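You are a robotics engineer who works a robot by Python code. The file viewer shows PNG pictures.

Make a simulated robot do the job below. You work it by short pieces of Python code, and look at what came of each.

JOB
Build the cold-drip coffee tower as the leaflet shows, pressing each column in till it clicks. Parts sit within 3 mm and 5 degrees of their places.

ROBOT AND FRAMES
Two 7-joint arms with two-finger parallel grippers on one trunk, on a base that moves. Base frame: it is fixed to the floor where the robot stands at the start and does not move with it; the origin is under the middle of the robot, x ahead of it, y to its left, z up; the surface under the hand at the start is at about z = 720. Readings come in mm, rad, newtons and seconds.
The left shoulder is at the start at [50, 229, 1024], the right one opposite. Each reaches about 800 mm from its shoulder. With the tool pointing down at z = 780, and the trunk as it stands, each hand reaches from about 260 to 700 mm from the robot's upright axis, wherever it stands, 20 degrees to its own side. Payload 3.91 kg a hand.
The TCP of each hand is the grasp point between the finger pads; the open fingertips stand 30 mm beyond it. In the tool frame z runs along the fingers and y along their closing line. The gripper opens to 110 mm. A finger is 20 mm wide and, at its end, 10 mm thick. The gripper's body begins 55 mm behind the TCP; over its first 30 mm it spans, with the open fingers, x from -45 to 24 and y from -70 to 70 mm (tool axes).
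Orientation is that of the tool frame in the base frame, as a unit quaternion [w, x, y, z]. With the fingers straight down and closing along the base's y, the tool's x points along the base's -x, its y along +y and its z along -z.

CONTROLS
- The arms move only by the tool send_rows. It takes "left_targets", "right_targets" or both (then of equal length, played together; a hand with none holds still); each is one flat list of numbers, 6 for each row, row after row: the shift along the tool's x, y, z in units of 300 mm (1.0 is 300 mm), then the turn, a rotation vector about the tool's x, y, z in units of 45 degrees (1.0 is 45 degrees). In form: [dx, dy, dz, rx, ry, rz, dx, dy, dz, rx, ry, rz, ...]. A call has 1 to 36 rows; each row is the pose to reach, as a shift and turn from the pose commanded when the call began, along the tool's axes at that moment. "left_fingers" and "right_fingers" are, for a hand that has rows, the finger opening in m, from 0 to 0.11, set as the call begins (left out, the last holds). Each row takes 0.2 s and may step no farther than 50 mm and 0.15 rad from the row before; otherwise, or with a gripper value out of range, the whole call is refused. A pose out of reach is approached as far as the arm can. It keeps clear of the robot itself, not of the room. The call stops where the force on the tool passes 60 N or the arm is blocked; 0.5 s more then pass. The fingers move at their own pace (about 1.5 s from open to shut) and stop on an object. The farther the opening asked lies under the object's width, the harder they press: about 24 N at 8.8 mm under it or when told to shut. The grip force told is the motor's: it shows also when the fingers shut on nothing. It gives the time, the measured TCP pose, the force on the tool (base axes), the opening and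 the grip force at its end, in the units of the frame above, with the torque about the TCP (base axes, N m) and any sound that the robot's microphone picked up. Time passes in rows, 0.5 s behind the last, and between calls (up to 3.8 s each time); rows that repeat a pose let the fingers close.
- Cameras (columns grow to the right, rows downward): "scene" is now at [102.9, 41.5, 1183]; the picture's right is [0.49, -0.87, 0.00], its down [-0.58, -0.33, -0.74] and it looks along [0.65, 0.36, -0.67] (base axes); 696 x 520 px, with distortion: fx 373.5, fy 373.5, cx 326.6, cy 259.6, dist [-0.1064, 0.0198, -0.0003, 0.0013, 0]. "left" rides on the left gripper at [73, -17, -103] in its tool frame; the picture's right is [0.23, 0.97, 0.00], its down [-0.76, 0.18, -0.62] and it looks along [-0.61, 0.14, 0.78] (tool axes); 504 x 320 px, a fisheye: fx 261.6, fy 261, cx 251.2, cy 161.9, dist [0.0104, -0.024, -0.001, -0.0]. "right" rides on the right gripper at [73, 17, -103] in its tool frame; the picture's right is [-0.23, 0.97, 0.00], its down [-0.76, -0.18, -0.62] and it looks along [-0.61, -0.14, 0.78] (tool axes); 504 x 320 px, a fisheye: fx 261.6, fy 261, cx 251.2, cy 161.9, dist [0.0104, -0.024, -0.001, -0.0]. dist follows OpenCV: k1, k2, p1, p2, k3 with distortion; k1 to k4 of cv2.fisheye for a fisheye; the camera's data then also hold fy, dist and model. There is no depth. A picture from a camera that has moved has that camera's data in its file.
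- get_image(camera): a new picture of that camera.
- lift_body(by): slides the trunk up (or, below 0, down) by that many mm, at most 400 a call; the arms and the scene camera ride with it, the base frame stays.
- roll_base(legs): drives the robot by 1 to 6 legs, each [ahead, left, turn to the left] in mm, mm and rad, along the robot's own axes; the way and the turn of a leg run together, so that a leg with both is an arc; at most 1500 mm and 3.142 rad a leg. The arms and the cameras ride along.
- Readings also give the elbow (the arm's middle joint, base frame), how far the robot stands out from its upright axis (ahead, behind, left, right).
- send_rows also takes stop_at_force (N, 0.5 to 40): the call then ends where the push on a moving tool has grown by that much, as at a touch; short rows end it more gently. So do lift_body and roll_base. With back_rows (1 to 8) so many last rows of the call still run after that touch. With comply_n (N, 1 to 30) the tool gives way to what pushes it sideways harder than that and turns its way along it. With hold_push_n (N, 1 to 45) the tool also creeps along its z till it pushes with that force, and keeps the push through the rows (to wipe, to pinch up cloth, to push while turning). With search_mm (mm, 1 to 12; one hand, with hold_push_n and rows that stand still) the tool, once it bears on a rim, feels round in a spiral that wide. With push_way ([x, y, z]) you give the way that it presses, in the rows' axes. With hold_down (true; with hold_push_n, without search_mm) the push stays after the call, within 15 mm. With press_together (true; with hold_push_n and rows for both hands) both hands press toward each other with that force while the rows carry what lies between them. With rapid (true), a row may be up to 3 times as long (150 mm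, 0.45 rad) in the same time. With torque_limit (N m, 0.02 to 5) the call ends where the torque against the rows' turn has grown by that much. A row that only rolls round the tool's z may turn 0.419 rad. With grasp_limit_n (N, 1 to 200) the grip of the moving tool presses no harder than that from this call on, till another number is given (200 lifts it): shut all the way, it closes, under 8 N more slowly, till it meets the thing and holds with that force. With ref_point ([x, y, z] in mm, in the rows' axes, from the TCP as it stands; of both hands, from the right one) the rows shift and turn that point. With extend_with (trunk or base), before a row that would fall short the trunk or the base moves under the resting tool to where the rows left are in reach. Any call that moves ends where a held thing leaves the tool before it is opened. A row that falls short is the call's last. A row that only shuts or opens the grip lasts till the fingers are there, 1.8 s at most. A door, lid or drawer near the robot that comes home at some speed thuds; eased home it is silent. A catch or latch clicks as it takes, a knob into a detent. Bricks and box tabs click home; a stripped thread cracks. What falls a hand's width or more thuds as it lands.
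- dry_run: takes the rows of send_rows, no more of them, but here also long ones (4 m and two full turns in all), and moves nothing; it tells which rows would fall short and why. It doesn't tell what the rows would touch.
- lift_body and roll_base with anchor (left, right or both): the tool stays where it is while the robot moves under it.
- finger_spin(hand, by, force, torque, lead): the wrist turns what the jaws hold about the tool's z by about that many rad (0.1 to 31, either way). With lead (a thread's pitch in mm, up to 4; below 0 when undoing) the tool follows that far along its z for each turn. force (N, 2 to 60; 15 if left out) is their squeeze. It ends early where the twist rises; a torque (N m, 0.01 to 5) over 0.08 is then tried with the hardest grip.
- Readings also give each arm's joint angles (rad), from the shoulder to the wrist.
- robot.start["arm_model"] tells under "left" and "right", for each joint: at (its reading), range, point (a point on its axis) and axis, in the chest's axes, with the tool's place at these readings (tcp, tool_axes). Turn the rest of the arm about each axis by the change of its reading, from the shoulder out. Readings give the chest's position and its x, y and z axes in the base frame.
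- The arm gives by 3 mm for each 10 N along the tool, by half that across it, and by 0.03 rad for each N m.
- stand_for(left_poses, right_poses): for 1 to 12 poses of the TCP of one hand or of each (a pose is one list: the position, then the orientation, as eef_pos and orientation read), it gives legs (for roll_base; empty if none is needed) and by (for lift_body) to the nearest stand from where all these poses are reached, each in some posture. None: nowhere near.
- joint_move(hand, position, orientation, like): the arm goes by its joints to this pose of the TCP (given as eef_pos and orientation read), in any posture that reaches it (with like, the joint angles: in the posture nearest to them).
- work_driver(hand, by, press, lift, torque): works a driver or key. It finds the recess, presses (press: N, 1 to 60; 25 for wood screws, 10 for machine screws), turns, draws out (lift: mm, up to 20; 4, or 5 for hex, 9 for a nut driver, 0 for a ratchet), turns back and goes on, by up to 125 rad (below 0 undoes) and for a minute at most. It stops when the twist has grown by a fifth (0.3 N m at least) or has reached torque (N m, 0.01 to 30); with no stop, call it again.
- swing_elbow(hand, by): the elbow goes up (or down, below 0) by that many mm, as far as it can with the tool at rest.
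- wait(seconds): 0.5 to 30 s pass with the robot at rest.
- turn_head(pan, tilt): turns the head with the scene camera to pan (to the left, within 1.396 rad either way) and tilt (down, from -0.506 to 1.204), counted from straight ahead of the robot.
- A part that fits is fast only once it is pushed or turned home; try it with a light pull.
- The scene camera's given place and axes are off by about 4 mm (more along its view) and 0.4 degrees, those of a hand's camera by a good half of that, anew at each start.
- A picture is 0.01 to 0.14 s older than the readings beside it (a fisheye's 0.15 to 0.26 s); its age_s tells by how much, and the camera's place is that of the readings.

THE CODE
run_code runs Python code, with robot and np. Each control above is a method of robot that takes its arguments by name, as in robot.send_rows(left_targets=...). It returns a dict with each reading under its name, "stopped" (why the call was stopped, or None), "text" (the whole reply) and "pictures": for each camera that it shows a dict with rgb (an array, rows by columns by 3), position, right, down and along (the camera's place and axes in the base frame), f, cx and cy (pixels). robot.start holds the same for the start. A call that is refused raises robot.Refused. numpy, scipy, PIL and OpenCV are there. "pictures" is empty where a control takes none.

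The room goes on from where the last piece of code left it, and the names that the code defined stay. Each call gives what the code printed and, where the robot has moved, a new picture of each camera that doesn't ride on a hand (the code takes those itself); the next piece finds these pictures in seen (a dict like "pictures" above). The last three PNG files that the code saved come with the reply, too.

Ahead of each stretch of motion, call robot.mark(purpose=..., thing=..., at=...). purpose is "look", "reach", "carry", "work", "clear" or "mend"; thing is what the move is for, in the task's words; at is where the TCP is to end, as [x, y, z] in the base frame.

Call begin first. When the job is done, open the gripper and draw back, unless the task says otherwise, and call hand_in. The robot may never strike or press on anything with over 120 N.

Request:
begin()

```text
The code runs in /workdir/runs/start0.
clock: 0.0
left_eef_pos: [361.0, 333.9, 1068.0]
left_orientation: [0.0, 0.0, 1.0, 0.0]
left_force: [0.1, 0.0, 0.4]
left_torque: [0.05, -0.02, 0.0]
left_opening: 110.4
left_finger_force: 0.1
left_joint angles: [-0.155, 2.22, 0.532, 1.836, 2.278, -1.67, 0.534]
left_elbow: [95.8, 470.2, 1217.6]
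right_eef_pos: [412.7, -59.5, 1036.5]
right_orientation: [0.0, 0.0, 1.0, 0.0]
right_force: [0.4, -0.4, -0.7]
right_torque: [0.01, 0.05, 0.0]
right_opening: 109.9
right_finger_force: 0.0
right_joint angles: [1.782, 0.356, -1.183, 1.628, -1.323, 2.011, -1.773]
right_elbow: [341.0, -316.9, 1093.7]
trunk travel left (down, up): [-244.0, 259.0]
robot x, y, heading: [0.7, -2.4, 0.003]
stands out: [457.0, 295.0, 544.0, 386.0]
chest position: [0.3, 0.3, 1024.8]
chest axes: [[1.0, 0.0, 0.0], [0.0, 1.0, 0.0], [0.0, 0.0, 1.0]]
head pan, tilt: [0.513, 0.735]
at 0 s; pictures: scene
```

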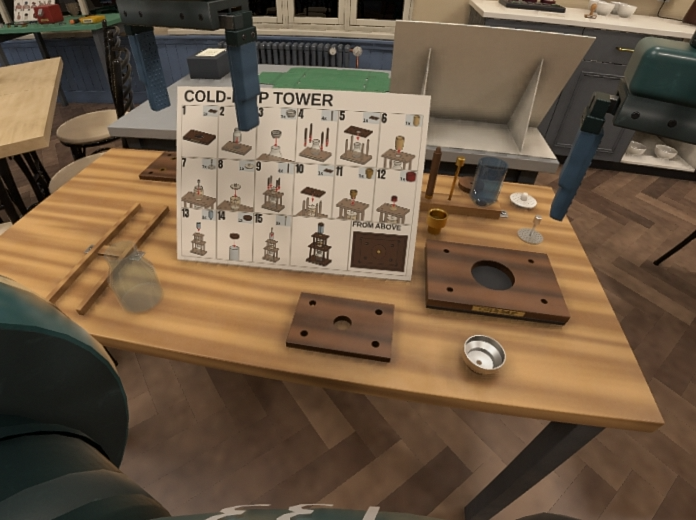

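```python
from PIL import Image
import cv2, json
print(robot.start.keys())
print(robot.start['text'])
print(robot.start['arm_model'])
def getim(c):
    r=robot.get_image(camera=c)
    return r['pictures'][c]
P0={c:getim(c) for c in ['scene','left','right']}
for c in P0:
    print(c,{k:v for k,v in P0[c].items() if k!='rgb'})
def save(im,name,s=1,box=None):
    if isinstance(im,dict): im=im['rgb']
    if box is not None:
        im=im[box[1]:box[3],box[0]:box[2]]
    im=cv2.resize(np.asarray(im),None,fx=s,fy=s,interpolation=cv2.INTER_CUBIC)
    Image.fromarray(np.clip(im,0,255).astype(np.uint8)).save(name)
save(P0['scene'],'a.png',5,(165,80,440,290))
save(P0['left'],'b.png',2)
save(P0['right'],'c.png',2)
```

```text
dict_keys(['stopped', 'text', 'clock', 'left_eef_pos', 'left_orientation', 'left_force', 'left_torque', 'left_opening', 'left_finger_force', 'left_joint angles', 'left_elbow', 'right_eef_pos', 'right_orientation', 'right_force', 'right_torque', 'right_opening', 'right_finger_force', 'right_joint angles', 'right_elbow', 'trunk travel left (down, up)', 'robot x, y, heading', 'stands out', 'chest position', 'chest axes', 'head pan, tilt', 'pictures', 'arm_model'])
clock: 0.0
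left_eef_pos: [361.0, 333.9, 1068.0]
left_orientation: [0.0, 0.0, 1.0, 0.0]
left_force: [0.1, 0.0, 0.4]
left_torque: [0.05, -0.02, 0.0]
left_opening: 110.4
left_finger_force: 0.1
left_joint angles: [-0.155, 2.22, 0.532, 1.836, 2.278, -1.67, 0.534]
left_elbow: [95.8, 470.2, 1217.6]
right_eef_pos: [412.7, -59.5, 1036.5]
right_orientation: [0.0, 0.0, 1.0, 0.0]
right_force: [0.4, -0.4, -0.7]
right_torque: [0.01, 0.05, 0.0]
right_opening: 109.9
right_finger_force: 0.0
right_joint angles: [1.782, 0.356, -1.183, 1.628, -1.323, 2.011, -1.773]
right_elbow: [341.0, -316.9, 1093.7]
trunk travel left (down, up): [-244.0, 259.0]
robot x, y, heading: [0.7, -2.4, 0.003]
stands out: [457.0, 295.0, 544.0, 386.0]
chest position: [0.3, 0.3, 1024.8]
chest axes: [[1.0, 0.0, 0.0], [0.0, 1.0, 0.0], [0.0, 0.0, 1.0]]
head pan, tilt: [0.513, 0.735]
{'left': {'at': [-0.15551, 2.22058, 0.5332, 1.83556, 2.27765, -1.67098, 0.5339], 'range': [[-1.15192, 2.96706], [-0.40143, 2.56563], [-2.56563, 2.56563], [0.03491, 2.51327], [-2.86234, 2.86234], [-2.00713, 2.00713], [-3.00197, 3.00197]], 'point': [[50.0, 164.6, 0.0], [50.0, 229.0, 0.0], [58.7, 303.0, 55.6], [97.3, 469.7, 190.6], [186.2, 434.9, 213.2], [361.1, 331.9, 233.8], [361.1, 331.9, 178.8]], 'axis': [[0.0, -1.0, 0.0], [0.9879, 0.0, -0.1549], [-0.0937, -0.7962, -0.5977], [0.3959, 0.521, -0.7562], [-0.8571, 0.5052, -0.1007], [-0.5077, -0.8615, -0.0005], [-0.0008, -0.0001, 1.0]], 'slides': [False, False, False, False, False, False, False], 'tcp': [361.2, 331.9, 43.8], 'tool_axes': [[-1.0, -0.0014, -0.0008], [-0.0014, 1.0, 0.0001], [0.0008, 0.0001, -1.0]]}, 'right': {'at': [1.78198, 0.35535, -1.18316, 1.62822, -1.32366, 2.00992, -1.77395], 'range': [[-1.15192, 2.96706], [-0.40143, 2.56563], [-2.56563, 2.56563], [0.03491, 2.51327], [-2.86234, 2.86234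], [-2.00713, 2.00713], [-3.00197, 3.00197]], 'point': [[50.0, -164.6, 0.0], [50.0, -229.0, 0.0], [135.3, -261.4, 18.3], [338.9, -319.5, 69.7], [375.0, -240.3, 114.9], [412.3, -59.5, 201.7], [412.3, -59.5, 146.7]], 'axis': [[0.0, -1.0, 0.0], [0.2097, 0.0, -0.9778], [0.9167, -0.3479, 0.1966], [-0.3227, -0.3544, 0.8776], [0.1826, 0.8865, 0.4252], [-0.9794, 0.2018, 0.0], [0.0, 0.0, -1.0]], 'slides': [False, False, False, False, False, False, False], 'tcp': [412.2, -59.5, 11.7], 'tool_axes': [[-1.0, 0.0, 0.0], [0.0, 1.0, 0.0], [0.0, 0.0, -1.0]]}}
scene {'position': array([ 102.9,   41.5, 1183. ]), 'right': array([ 0.4914, -0.8709,  0.    ]), 'down': array([-0.5836, -0.3293, -0.7423]), 'along': array([ 0.6465,  0.3648, -0.6701]), 'f': 373.5, 'cx': 326.6, 'cy': 259.6, 'fy': 373.5, 'dist': array([-0.1064,  0.0198, -0.0003,  0.0013,  0.    ]), 'model': 'radial', 'age_s': 0.02}
left {'position': array([ 290.4,  314. , 1171.5]), 'right': array([-2.286e-01,  9.735e-01, -1.000e-04]), 'down': array([0.7605, 0.1786, 0.6241]), 'along': array([ 0.6076,  0.1427, -0.7812]), 'f': 261.6, 'cx': 251.2, 'cy': 161.9, 'fy': 261.0, 'dist': array([ 0.0104, -0.024 , -0.001 , -0.    ]), 'model': 'fisheye', 'age_s': 0.183}
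right {'position': array([ 337.6,  -42.1, 1138.7]), 'right': array([2.265e-01, 9.740e-01, 3.000e-04]), 'down': array([ 0.7613, -0.1772,  0.6237]), 'along': array([ 0.6075, -0.1411, -0.7817]), 'f': 261.6, 'cx': 251.2, 'cy': 161.9, 'fy': 261.0, 'dist': array([ 0.0104, -0.024 , -0.001 , -0.    ]), 'model': 'fisheye', 'age_s': 0.205}
at 0 s; pictures: a.png, b.png, c.png
```

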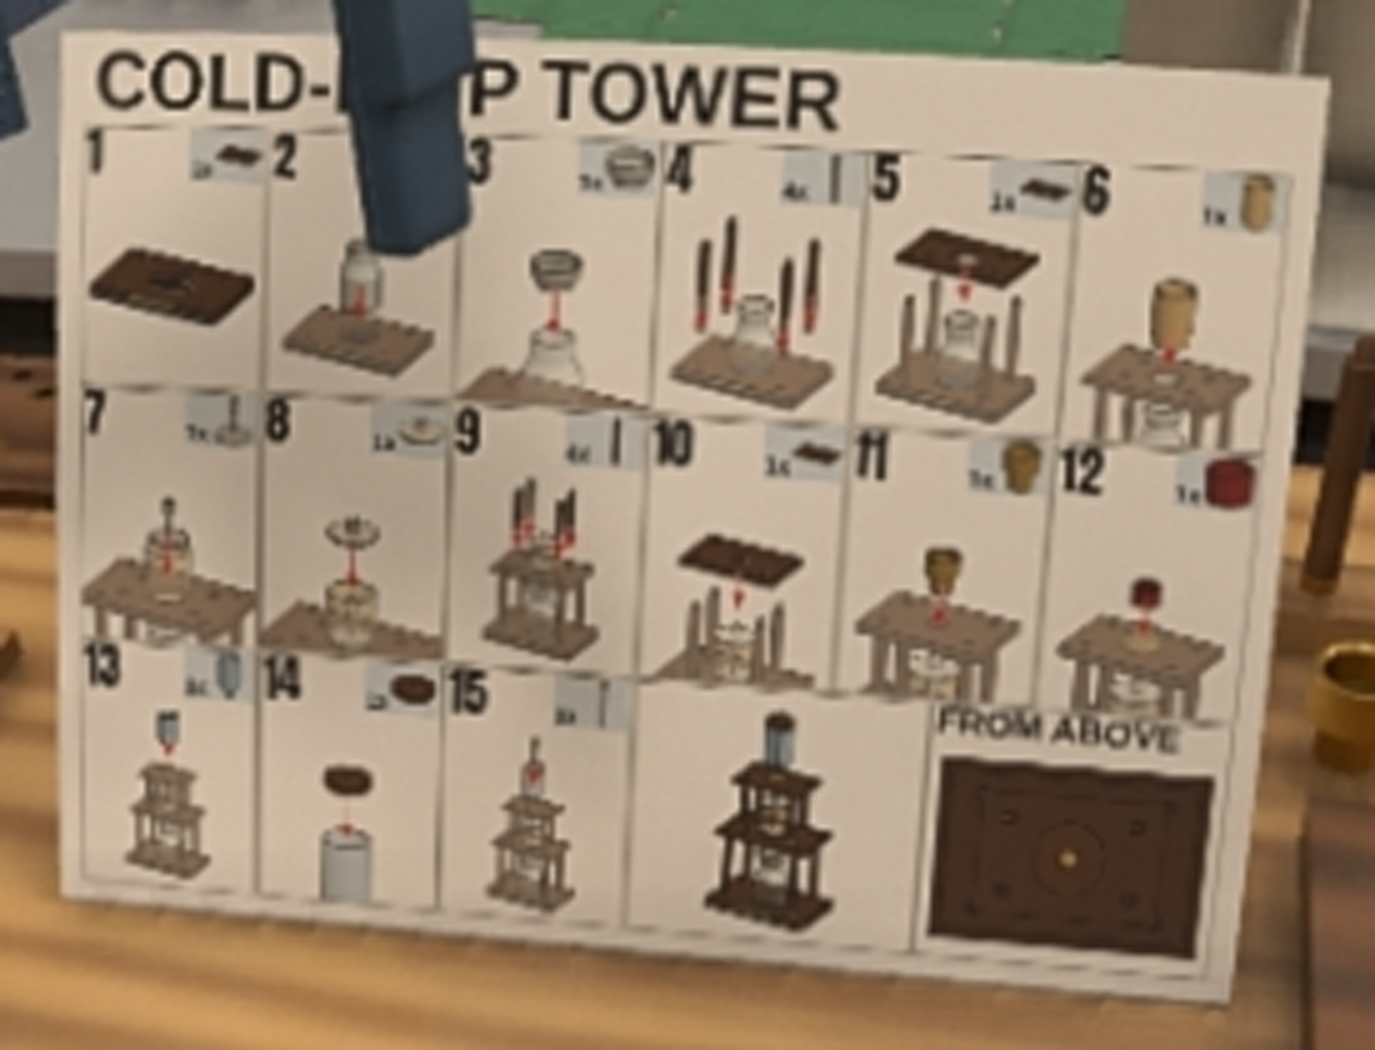

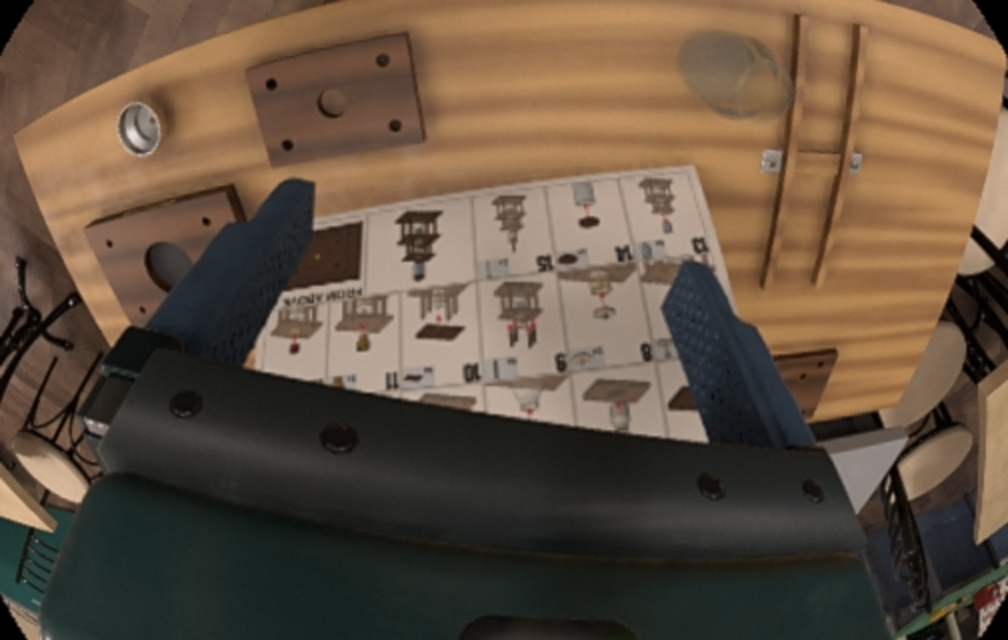

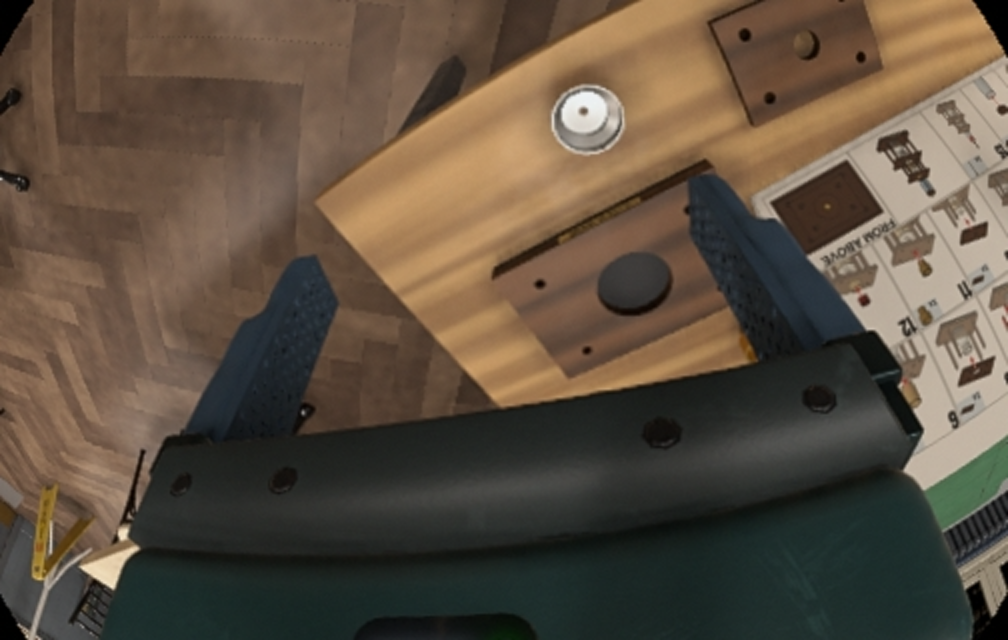

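```python
def avg(c,n=6):
    ps=[getim(c) for i in range(n)]
    p=dict(ps[-1]); p['rgb']=np.mean([q['rgb'].astype(np.float32) for q in ps],0)
    return p
S0=avg('scene')
save(S0,'a.png',6,(400,130,600,340))
save(S0,'b.png',5,(0,130,220,340))
save(S0,'c.png',2)
```

```text
at 0 s; pictures: a.png, b.png, c.png
```

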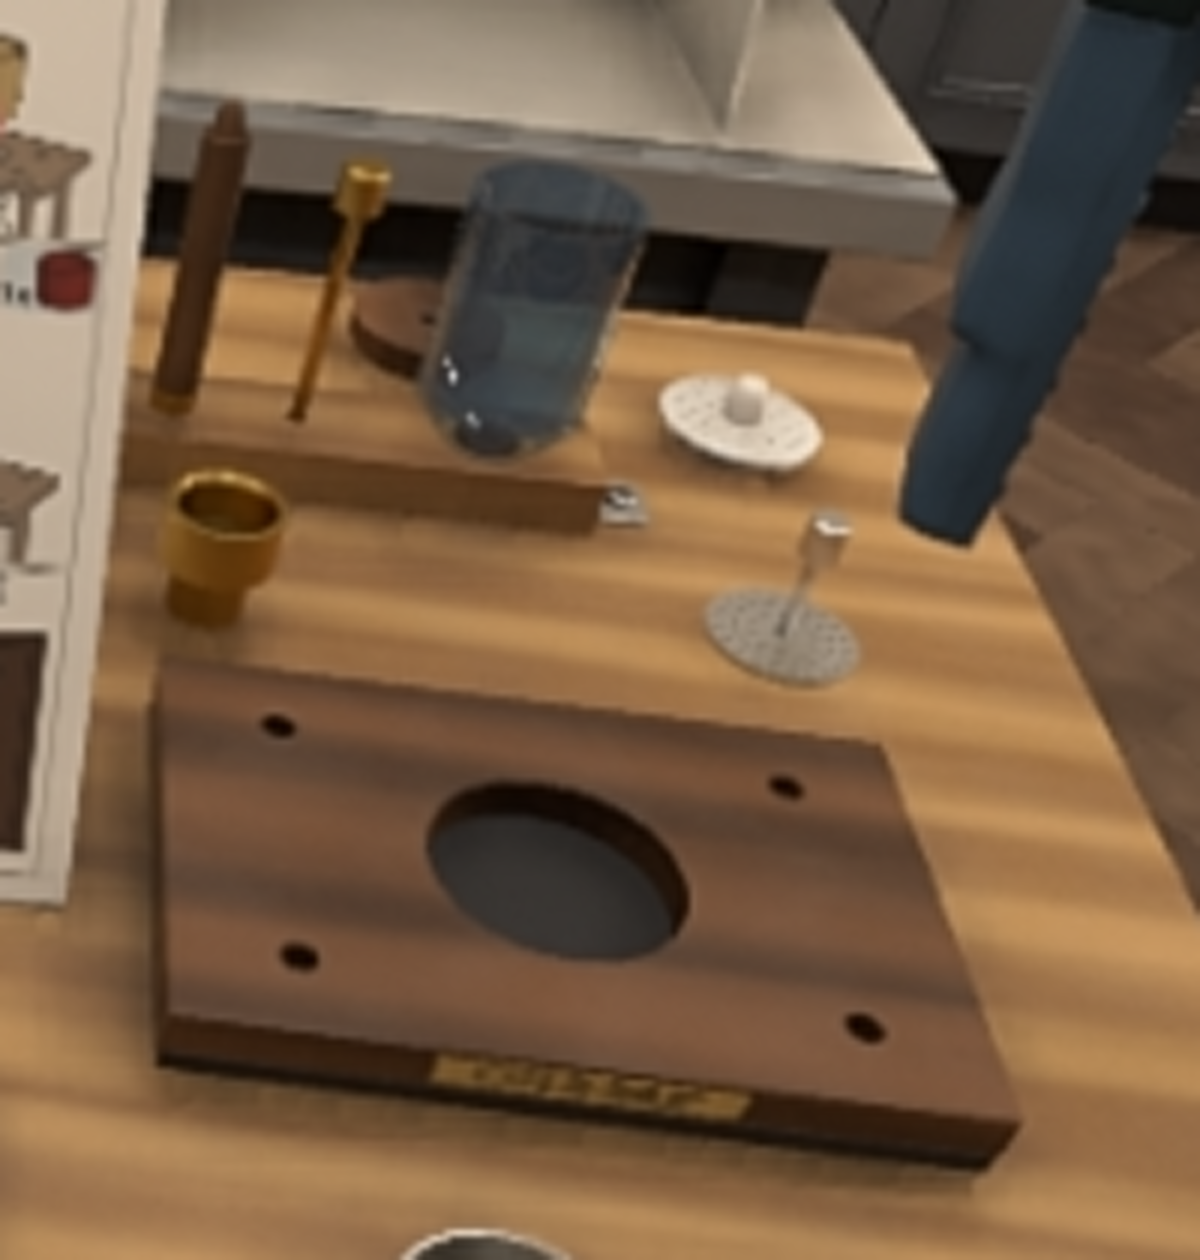

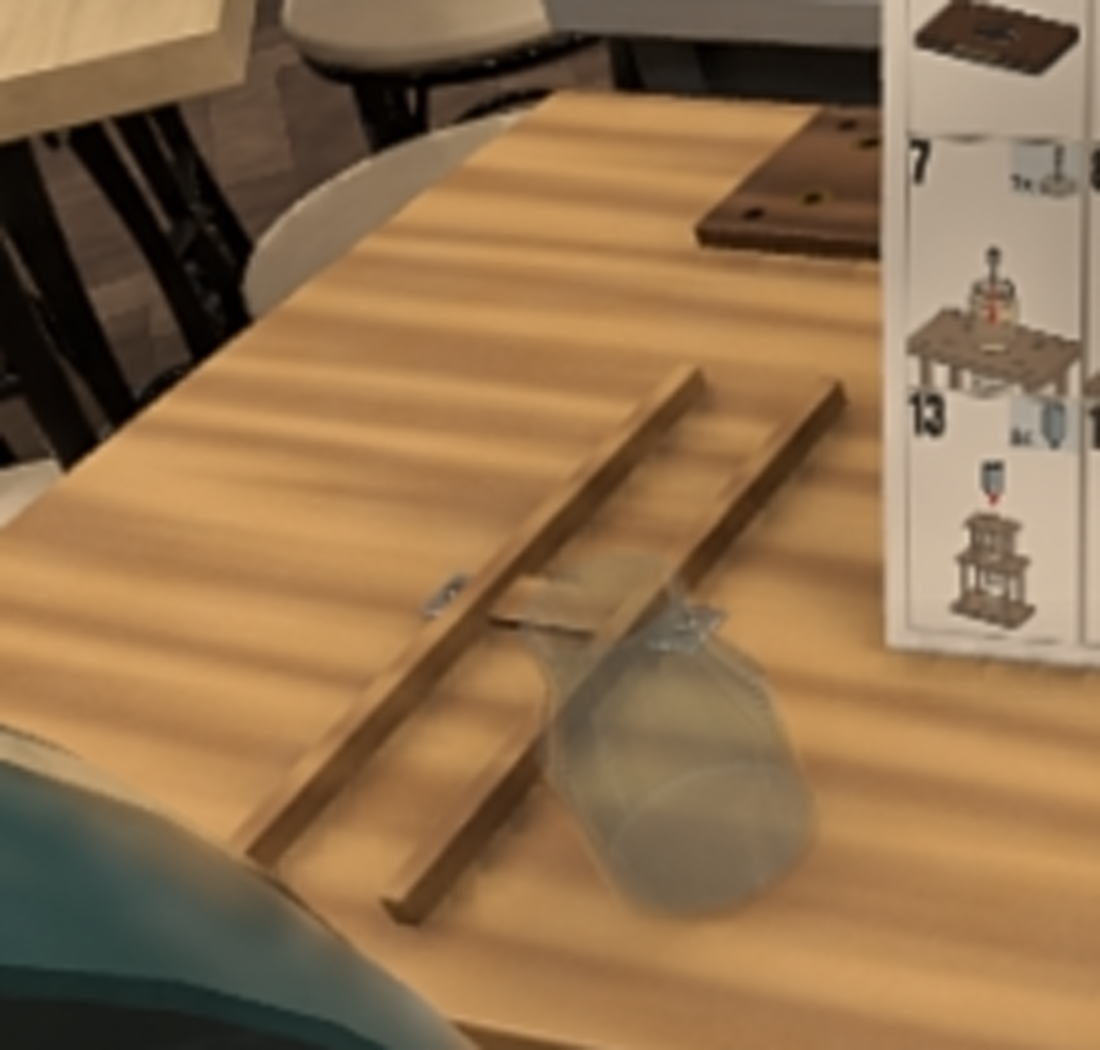

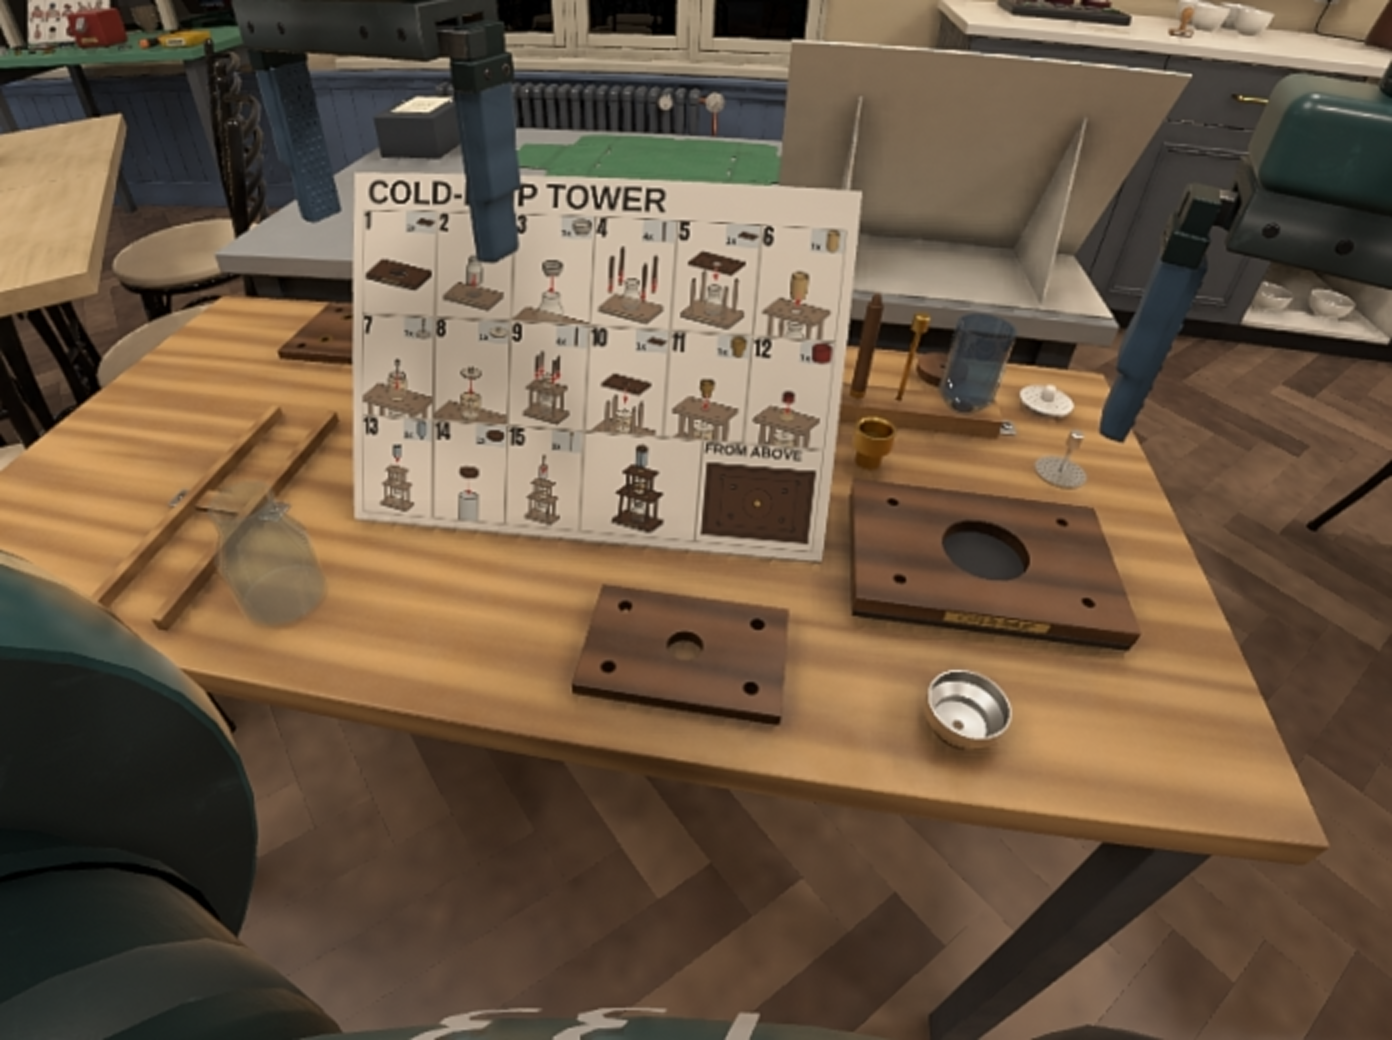

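```python
from scipy.spatial.transform import Rotation as Rot, Slerp
from scipy.optimize import least_squares
np.set_printoptions(precision=2,suppress=True,linewidth=160)
def camR(p):
    R=np.array([p['right'],p['down'],p['along']],float).T
    u,s,vt=np.linalg.svd(R); return u@vt
def proj(p,X):
    X=np.asarray(X,float); sh=X.shape[:-1]; X=X.reshape(-1,3)
    c=(X-p['position'])@camR(p)
    d=p['dist']
    if p['model']=='fisheye':
        r=np.hypot(c[:,0],c[:,1])+1e-12; th=np.arctan2(r,c[:,2])
        td=th*(1+d[0]*th**2+d[1]*th**4+d[2]*th**6+d[3]*th**8)
        x=c[:,0]/r*td; y=c[:,1]/r*td
        bad=th>1.5
    else:
        a=c[:,0]/c[:,2]; b=c[:,1]/c[:,2]; r2=a*a+b*b
        k=1+d[0]*r2+d[1]*r2**2+d[4]*r2**3
        x=a*k+2*d[2]*a*b+d[3]*(r2+2*a*a); y=b*k+d[2]*(r2+2*b*b)+2*d[3]*a*b
        bad=c[:,2]<=0
    uv=np.stack([p['f']*x+p['cx'],p['fy']*y+p['cy']],-1); uv[bad]=-1e4
    return uv.reshape(sh+(2,))
def ray(p,uv):
    uv=np.asarray(uv,float).reshape(-1,1,2)
    K=np.array([[p['f'],0,p['cx']],[0,p['fy'],p['cy']],[0,0,1]])
    if p['model']=='fisheye':
        n=cv2.fisheye.undistortPoints(uv,K,np.array(p['dist'],float))
    else:
        n=cv2.undistortPointsIter(uv,K,np.array(p['dist'],float),None,None,(3,50,1e-9))
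    n=n.reshape(-1,2); d=np.c_[n,np.ones(len(n))]@camR(p).T
    return d/np.linalg.norm(d,axis=1,keepdims=True)
def onz(p,uv,z):
    d=ray(p,uv); t=(z-p['position'][2])/d[:,2]
    return np.squeeze(p['position']+d*t[:,None])
def tri(obs):
    A=np.zeros((3,3));b=np.zeros(3)
    for p,uv in obs:
        d=ray(p,uv)[0]; M=np.eye(3)-np.outer(d,d); A+=M; b+=M@p['position']
    X=np.linalg.solve(A,b)
    return X,[np.round(proj(p,X)-uv,1) for p,uv in obs]
def ortho(p,x0,x1,y0,y1,z,s=1.0,grid=100):
    xs=np.arange(x1,x0,-1/s); ys=np.arange(y1,y0,-1/s)
    X,Y=np.meshgrid(xs,ys,indexing='ij')
    uv=proj(p,np.stack([X,Y,np.full_like(X,z)],-1)).astype(np.float32)
    im=cv2.remap(np.asarray(p['rgb'],np.float32),uv[...,0],uv[...,1],cv2.INTER_CUBIC)
    im=np.ascontiguousarray(np.clip(im,0,255).astype(np.uint8))
    if grid:
        for x in range(int(np.ceil(x0/grid))*grid,int(x1),grid):
            r=int((x1-x)*s); cv2.line(im,(0,r),(im.shape[1],r),(0,255,255),1); cv2.putText(im,str(x),(2,r-2),0,0.45,(255,255,0),1)
        for y in range(int(np.ceil(y0/grid))*grid,int(y1),grid):
            r=int((y1-y)*s); cv2.line(im,(r,0),(r,im.shape[0]),(0,255,255),1); cv2.putText(im,str(y),(r+2,12),0,0.45,(255,255,0),1)
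    return im
save(ortho(S0,-100,1200,-400,1200,720,0.8),'a.png')
L0=avg('left');R0=avg('right')
save(ortho(L0,-100,1200,-400,1200,720,0.8),'b.png')
save(ortho(R0,-100,1200,-400,1200,720,0.8),'c.png')
```

```text
at 0 s; pictures: a.png, b.png, c.png
```

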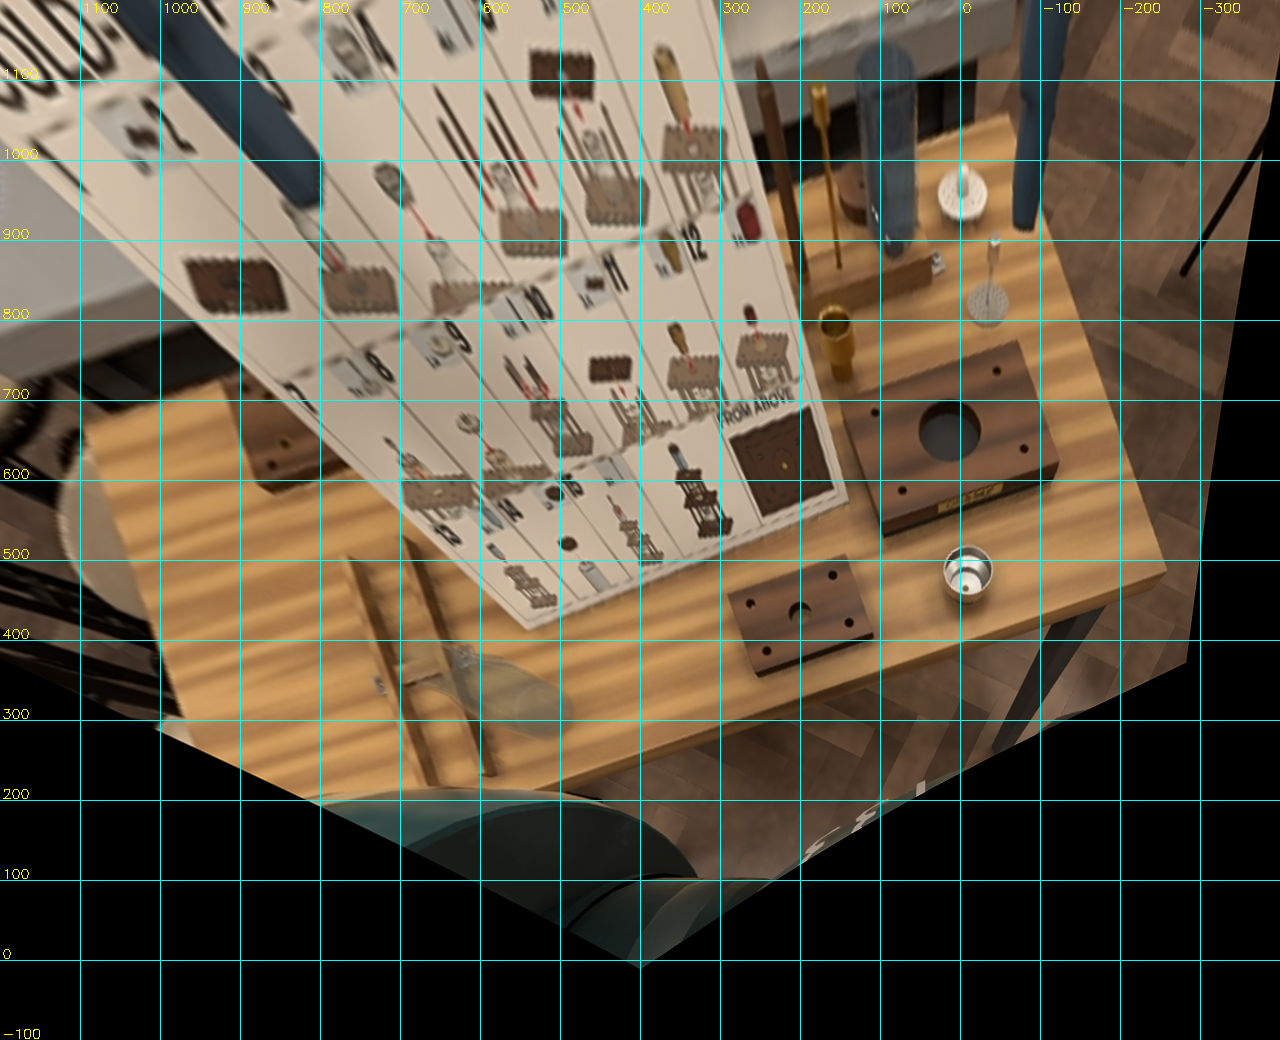

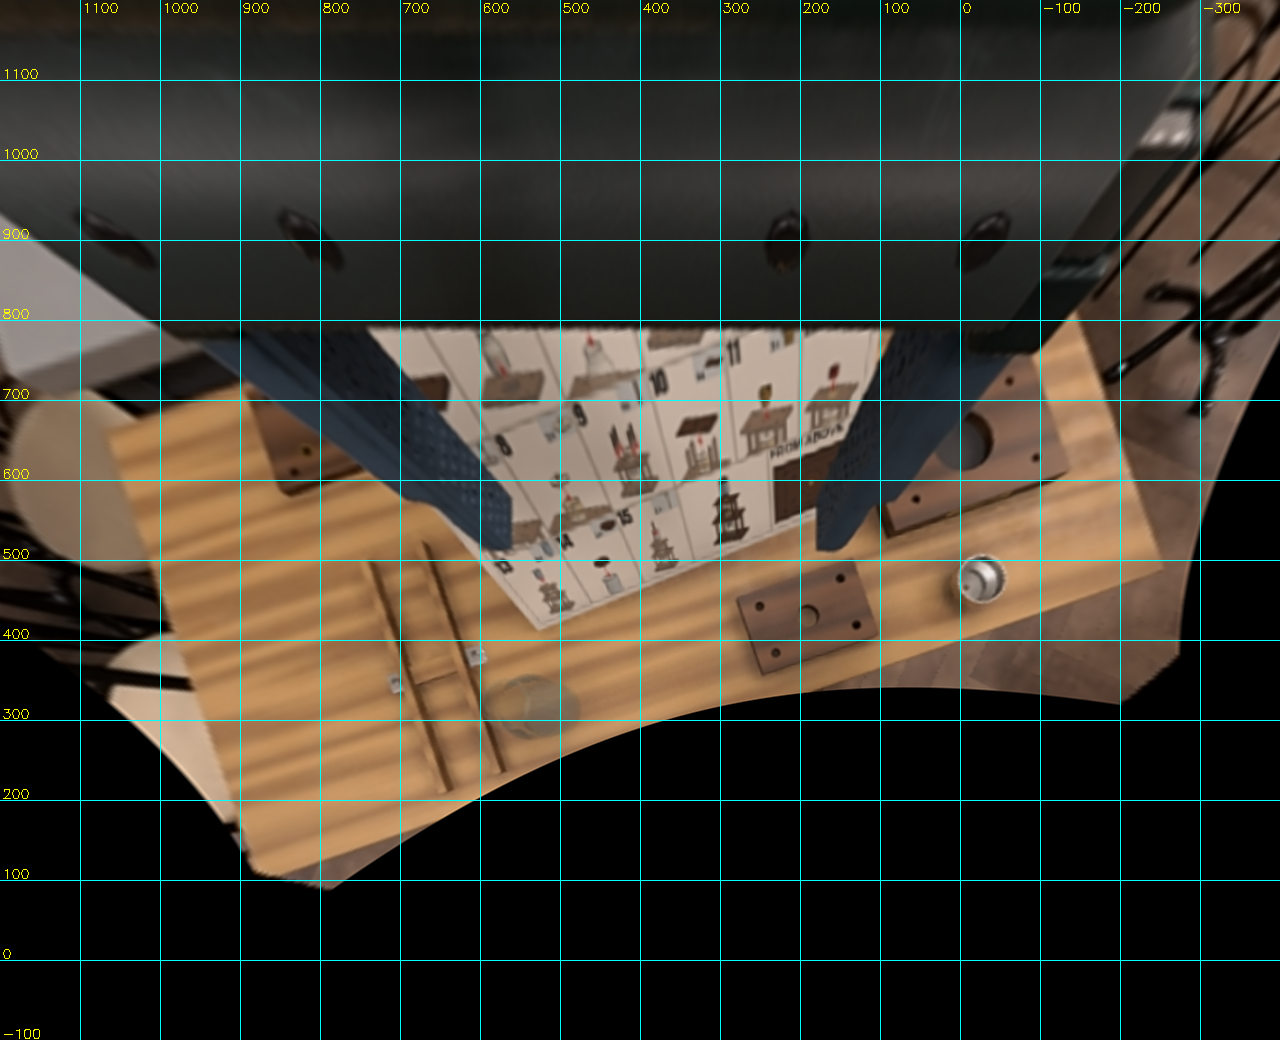

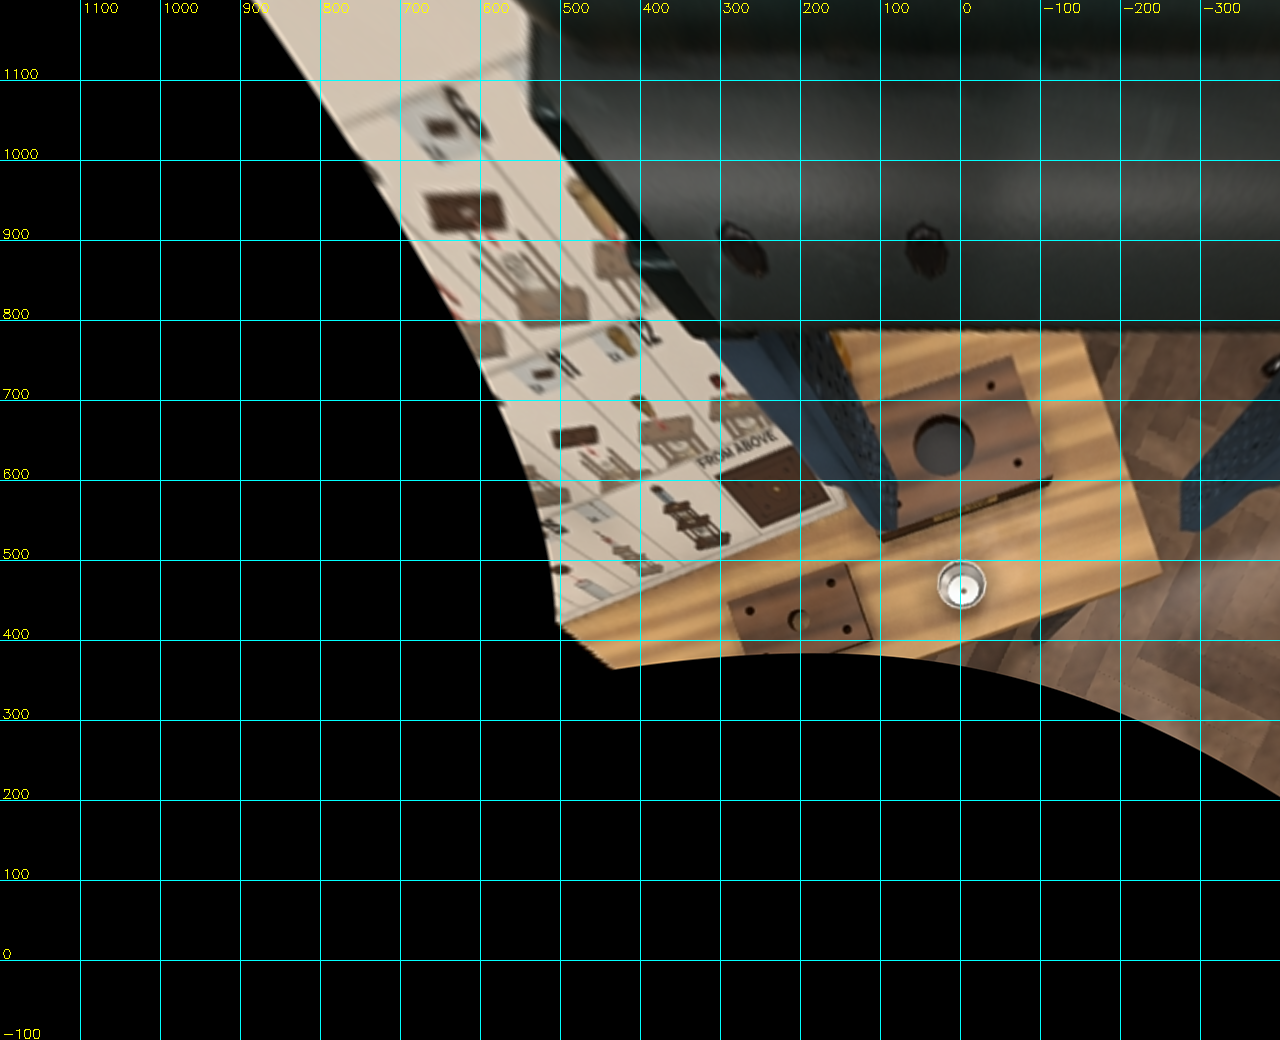

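```python
save(ortho(R0,-500,2200,-2200,800,0,0.4,200),'a.png')
# leaflet plane
BL=onz(S0,(177.2,258.8),722); BR=onz(S0,(410.8,279.8),722)
print(BL,BR,np.linalg.norm(BL-BR))
e=(BR-BL)/np.linalg.norm(BR-BL); n=np.array([-e[1],e[0],0])
def f(x):
    up=n*np.sin(x[0])+np.array([0,0,1])*np.cos(x[0])
    return np.r_[proj(S0,BL+up*x[1])-(177,86),proj(S0,BR+up*x[1])-(430.5,95)]
s=least_squares(f,[0.3,297]); print(s.x,s.fun)
up=n*np.sin(s.x[0])+np.array([0,0,1])*np.cos(s.x[0]); print(BL+up*s.x[1],BR+up*s.x[1])
LEAF=(BL,e,up,np.linalg.norm(BL-BR),s.x[1])
def leaf(p,sc=3.3):
    A,B=np.meshgrid(np.arange(0,LEAF[3],1/sc),np.arange(LEAF[4],0,-1/sc))
    uv=proj(p,LEAF[0]+A[...,None]*LEAF[1]+B[...,None]*LEAF[2]).astype(np.float32)
    return cv2.remap(np.asarray(p['rgb'],np.float32),uv[...,0],uv[...,1],cv2.INTER_LANCZOS4)
save(leaf(S0)*1.15,'b.png'); save(leaf(L0)*1.3,'c.png')
for uv in [(663,422),(552,186.5),(110,148.5)]: print(onz(S0,uv,720))
```

```text
[411.43 538.36 722.  ] [574.03 138.56 722.  ] 431.60106079133936
[  0.53 308.18] [-0.06  0.37 -0.19 -0.36]
[554.72 596.64 988.54] [717.32 196.84 988.54]
[ 487.77 -256.87  720.  ]
[1061.94  -61.66  720.  ]
[ 661.64 1095.15  720.  ]
at 0 s; pictures: a.png, b.png, c.png
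```

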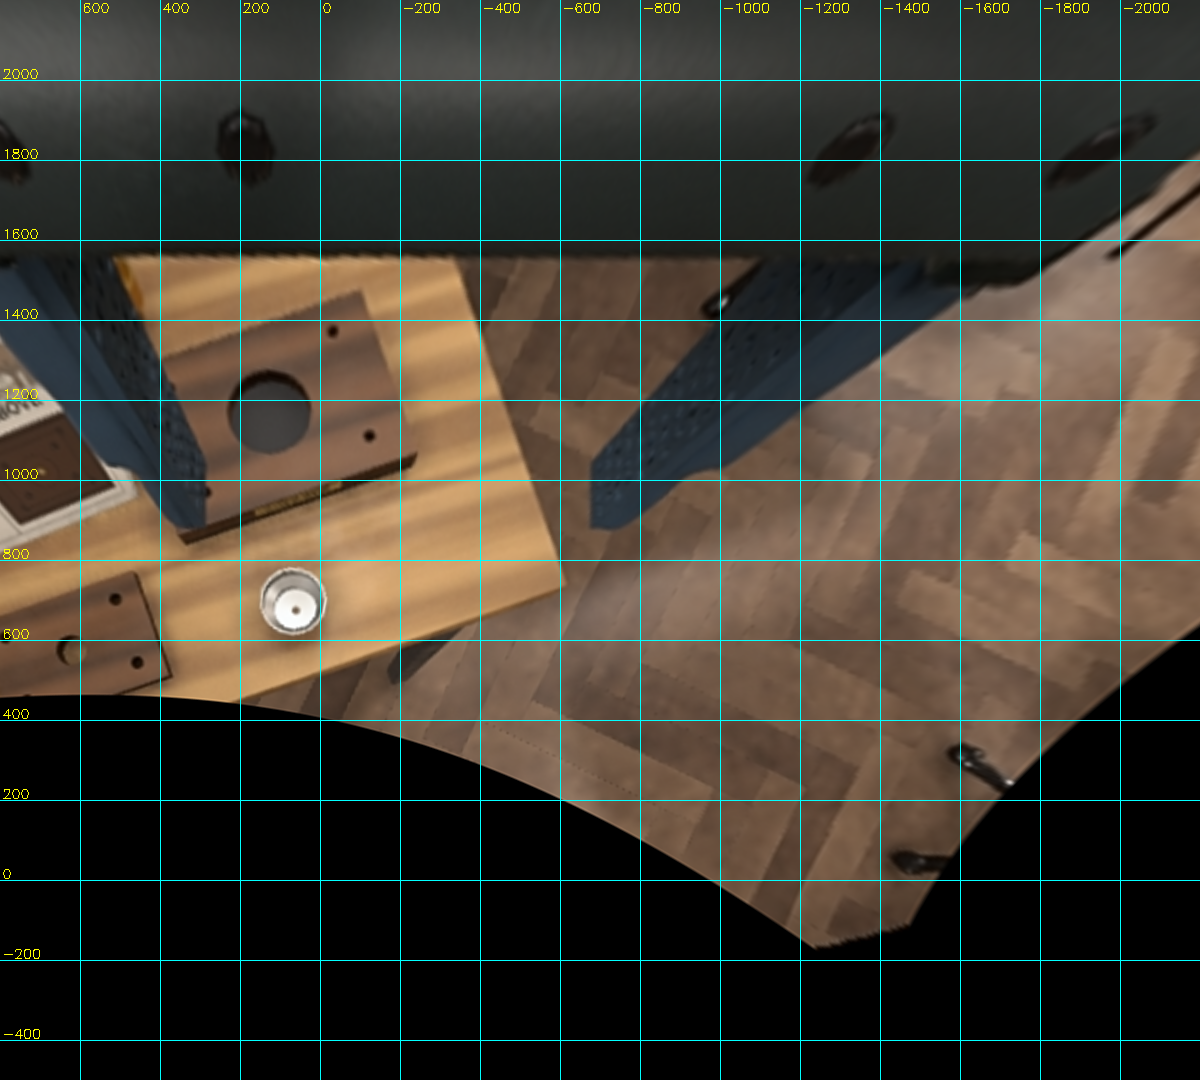

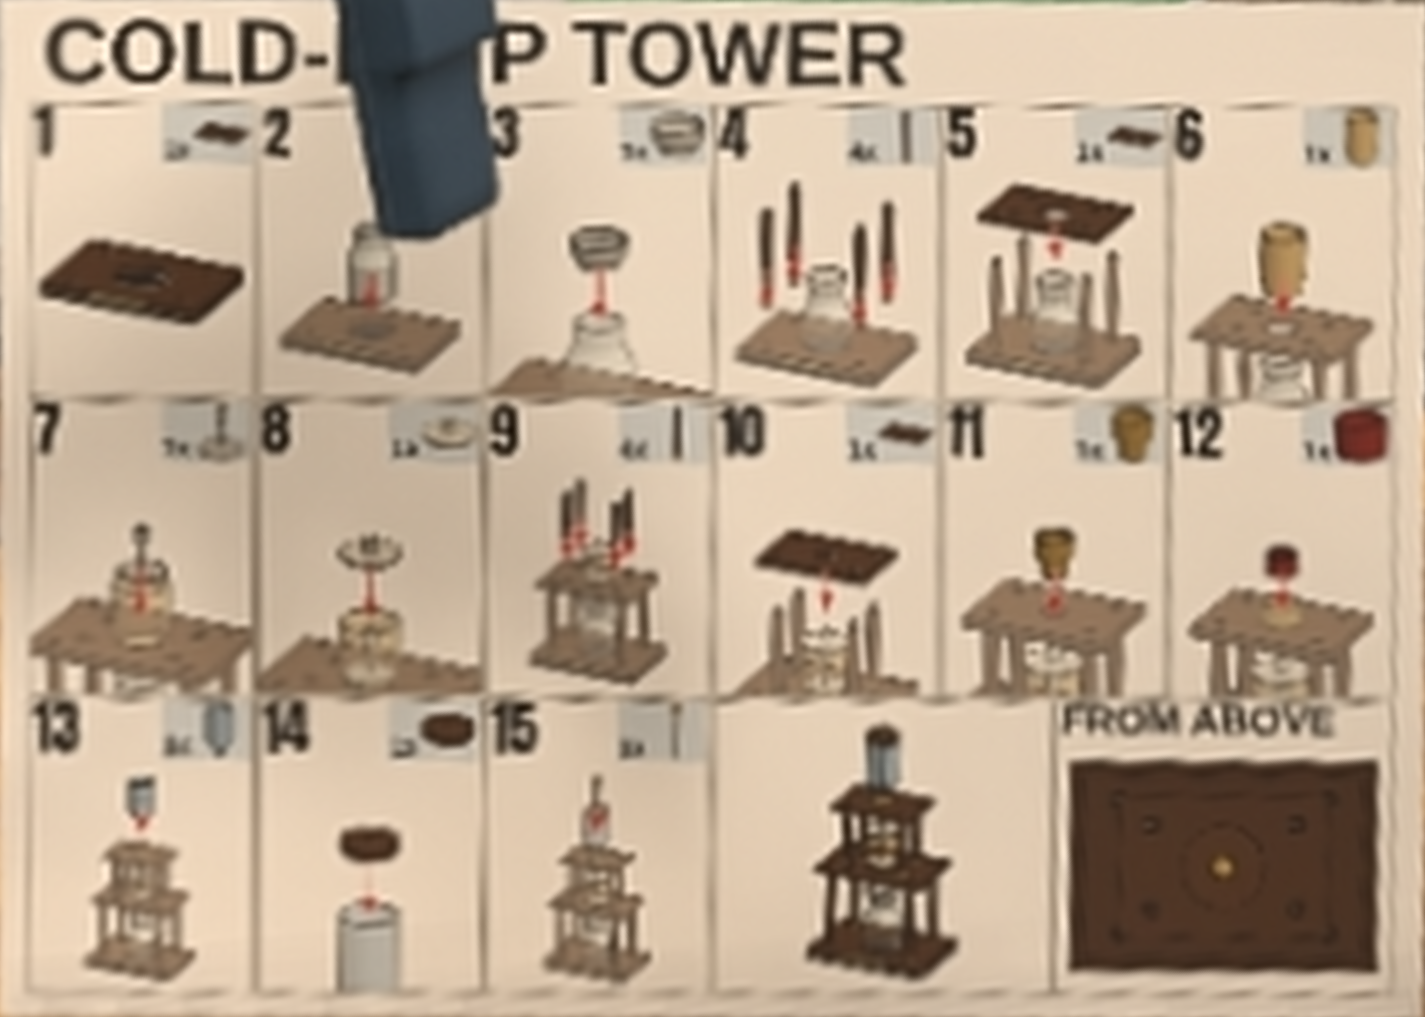

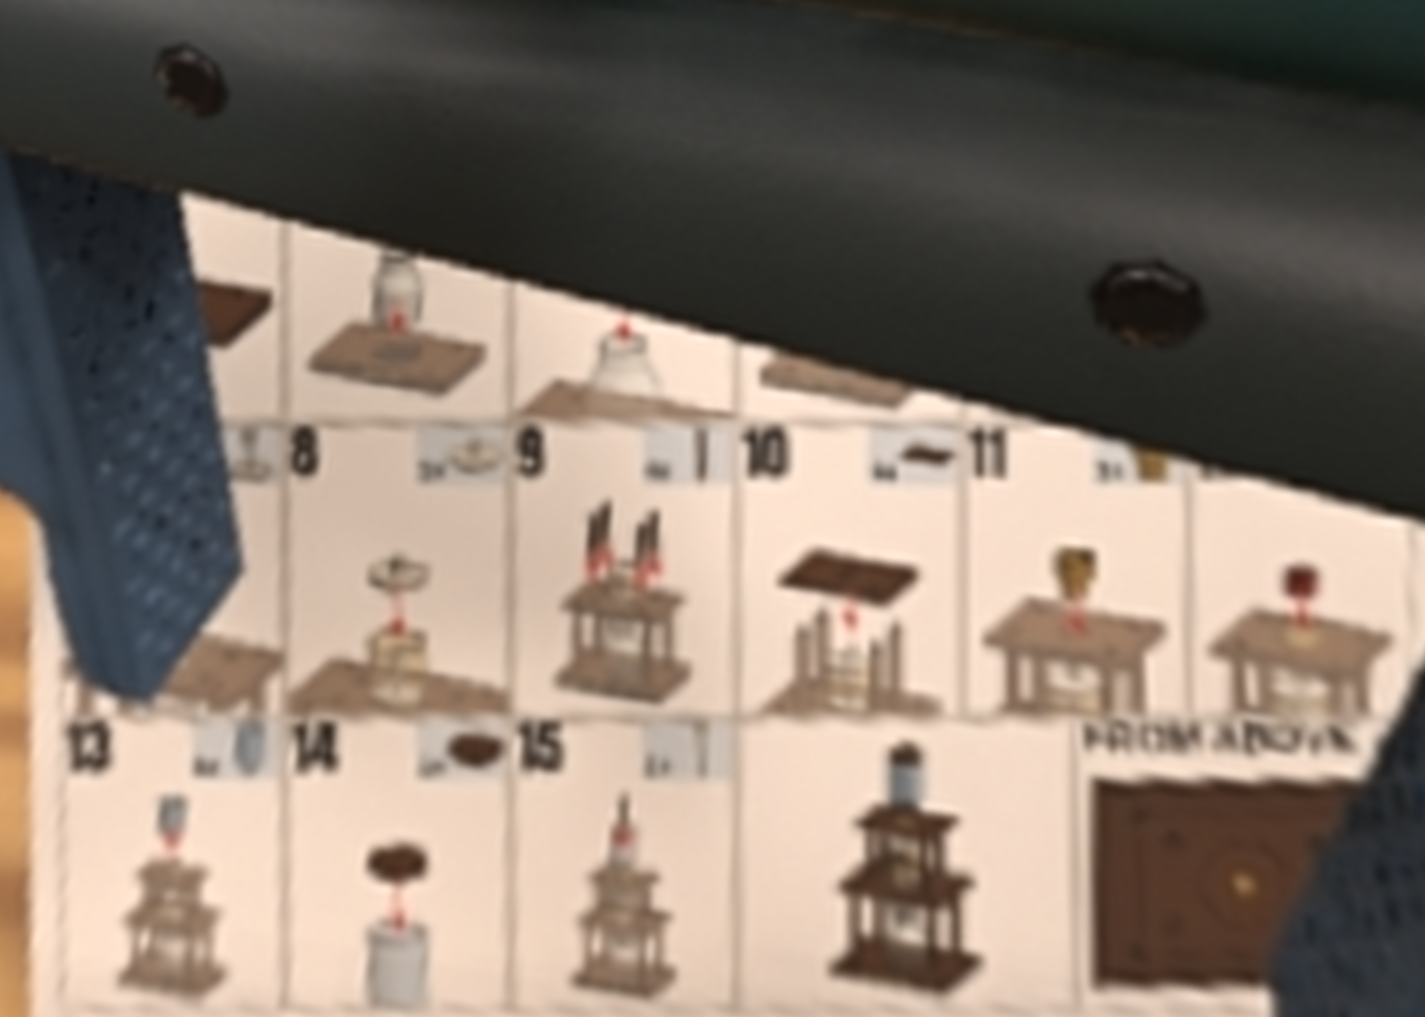

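```python
def q2R(q): return Rot.from_quat([q[1],q[2],q[3],q[0]]).as_matrix()
def R2q(R):
    q=Rot.from_matrix(R).as_quat(); return [float(q[3]),float(q[0]),float(q[1]),float(q[2])]
ST=dict(robot.start)
def pose(h): return np.array(ST[h+'_eef_pos'],float),q2R(ST[h+'_orientation'])
def view(p,box=None,s=3,lines=(),pts=(),gain=1.0,gamma=1.0,ticks=True):
    im=np.asarray(p['rgb'],np.float32)
    if box is None: box=(0,0,im.shape[1],im.shape[0])
    box=[int(max(0,box[0])),int(max(0,box[1])),int(min(im.shape[1],box[2])),int(min(im.shape[0],box[3]))]
    im=im[box[1]:box[3],box[0]:box[2]]
    im=cv2.resize(im,None,fx=s,fy=s,interpolation=cv2.INTER_CUBIC)
    im=np.ascontiguousarray((np.clip(im*gain/255,0,1)**gamma*255).astype(np.uint8))
    T=lambda uv:(np.asarray(uv)-box[:2]+0.5)*s-0.5
    cols=[(0,255,0),(255,0,0),(0,255,255),(255,255,0),(255,0,255)]
    for i,L in enumerate(lines):
        c=cols[0]
        if isinstance(L,tuple): L,ci=L; c=cols[ci]
        uv=proj(p,L); uv=uv[uv[:,0]>-5e3]
        if len(uv)>1: cv2.polylines(im,[np.round(np.clip(T(uv),-1e5,1e5)*16).astype(np.int32)],False,c,1,cv2.LINE_AA,4)
    for X in pts:
        uv=T(proj(p,X) if len(X)==3 else X); cv2.drawMarker(im,tuple(int(round(a)) for a in uv),(255,0,255),cv2.MARKER_CROSS,10,1)
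    if ticks:
        st=10 if s>=4 else (20 if s>=2.5 else 50)
        for u in range(-(-box[0]//st)*st,box[2],st):
            x=int(T((u,0))[0]); cv2.line(im,(x,0),(x,6),(255,255,0),1); cv2.putText(im,str(u),(x-10,17),0,0.35,(255,255,0),1)
        for v in range(-(-box[1]//st)*st,box[3],st):
            y=int(T((0,v))[1]); cv2.line(im,(0,y),(6,y),(255,255,0),1); cv2.putText(im,str(v),(8,y+4),0,0.35,(255,255,0),1)
    return im
def circ(c,r,z=None,n=48,R=np.eye(3)):
    c=np.array([c[0],c[1],c[2] if z is None else z],float); t=np.linspace(0,2*np.pi,n+1)
    return c+np.c_[r*np.cos(t),r*np.sin(t),0*t]@R.T
def hcat(ims):
    H=max(i.shape[0] for i in ims); return np.hstack([np.pad(i,((0,H-i.shape[0]),(0,4),(0,0))) for i in ims])
def vcat(ims):
    W=max(i.shape[1] for i in ims); return np.vstack([np.pad(i,((0,4),(0,W-i.shape[1]),(0,0))) for i in ims])
def fingerlines(t,R,op):
    out=[]
    for sg in (-1,1):
        L=np.array([[10,op/2,-40],[10,op/2,30],[-10,op/2,30],[-10,op/2,-40]])*[1,sg,1]; out.append(t+L@R.T)
        L=np.array([[10,op/2,30],[10,op/2+10,30],[10,op/2+10,0]])*[1,sg,1]; out.append(t+L@R.T)
    return out
ims=[]
for h,p,nom in (('left',L0,[73,-17,-103]),('right',R0,[73,17,-103])):
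    t,R=pose(h); d=p['position']-(t+R@nom)
    ls=[(l,0) for l in fingerlines(t,R,110)]+[(l+d,1) for l in fingerlines(t,R,110)]
    ims.append(hcat([view(p,(70,70,190,220),5,ls,gamma=0.7),view(p,(320,70,440,220),5,ls,gamma=0.7)]))
save(ims[0],'a.png');save(ims[1],'b.png')
save(hcat([view(S0,(90,225,175,320),8),view(L0,(325,0,410,75),8)]),'c.png')
print(robot.get_image(camera='left')['text'])
```

```text
taken
at 0 s; pictures: a.png, b.png, c.png
```

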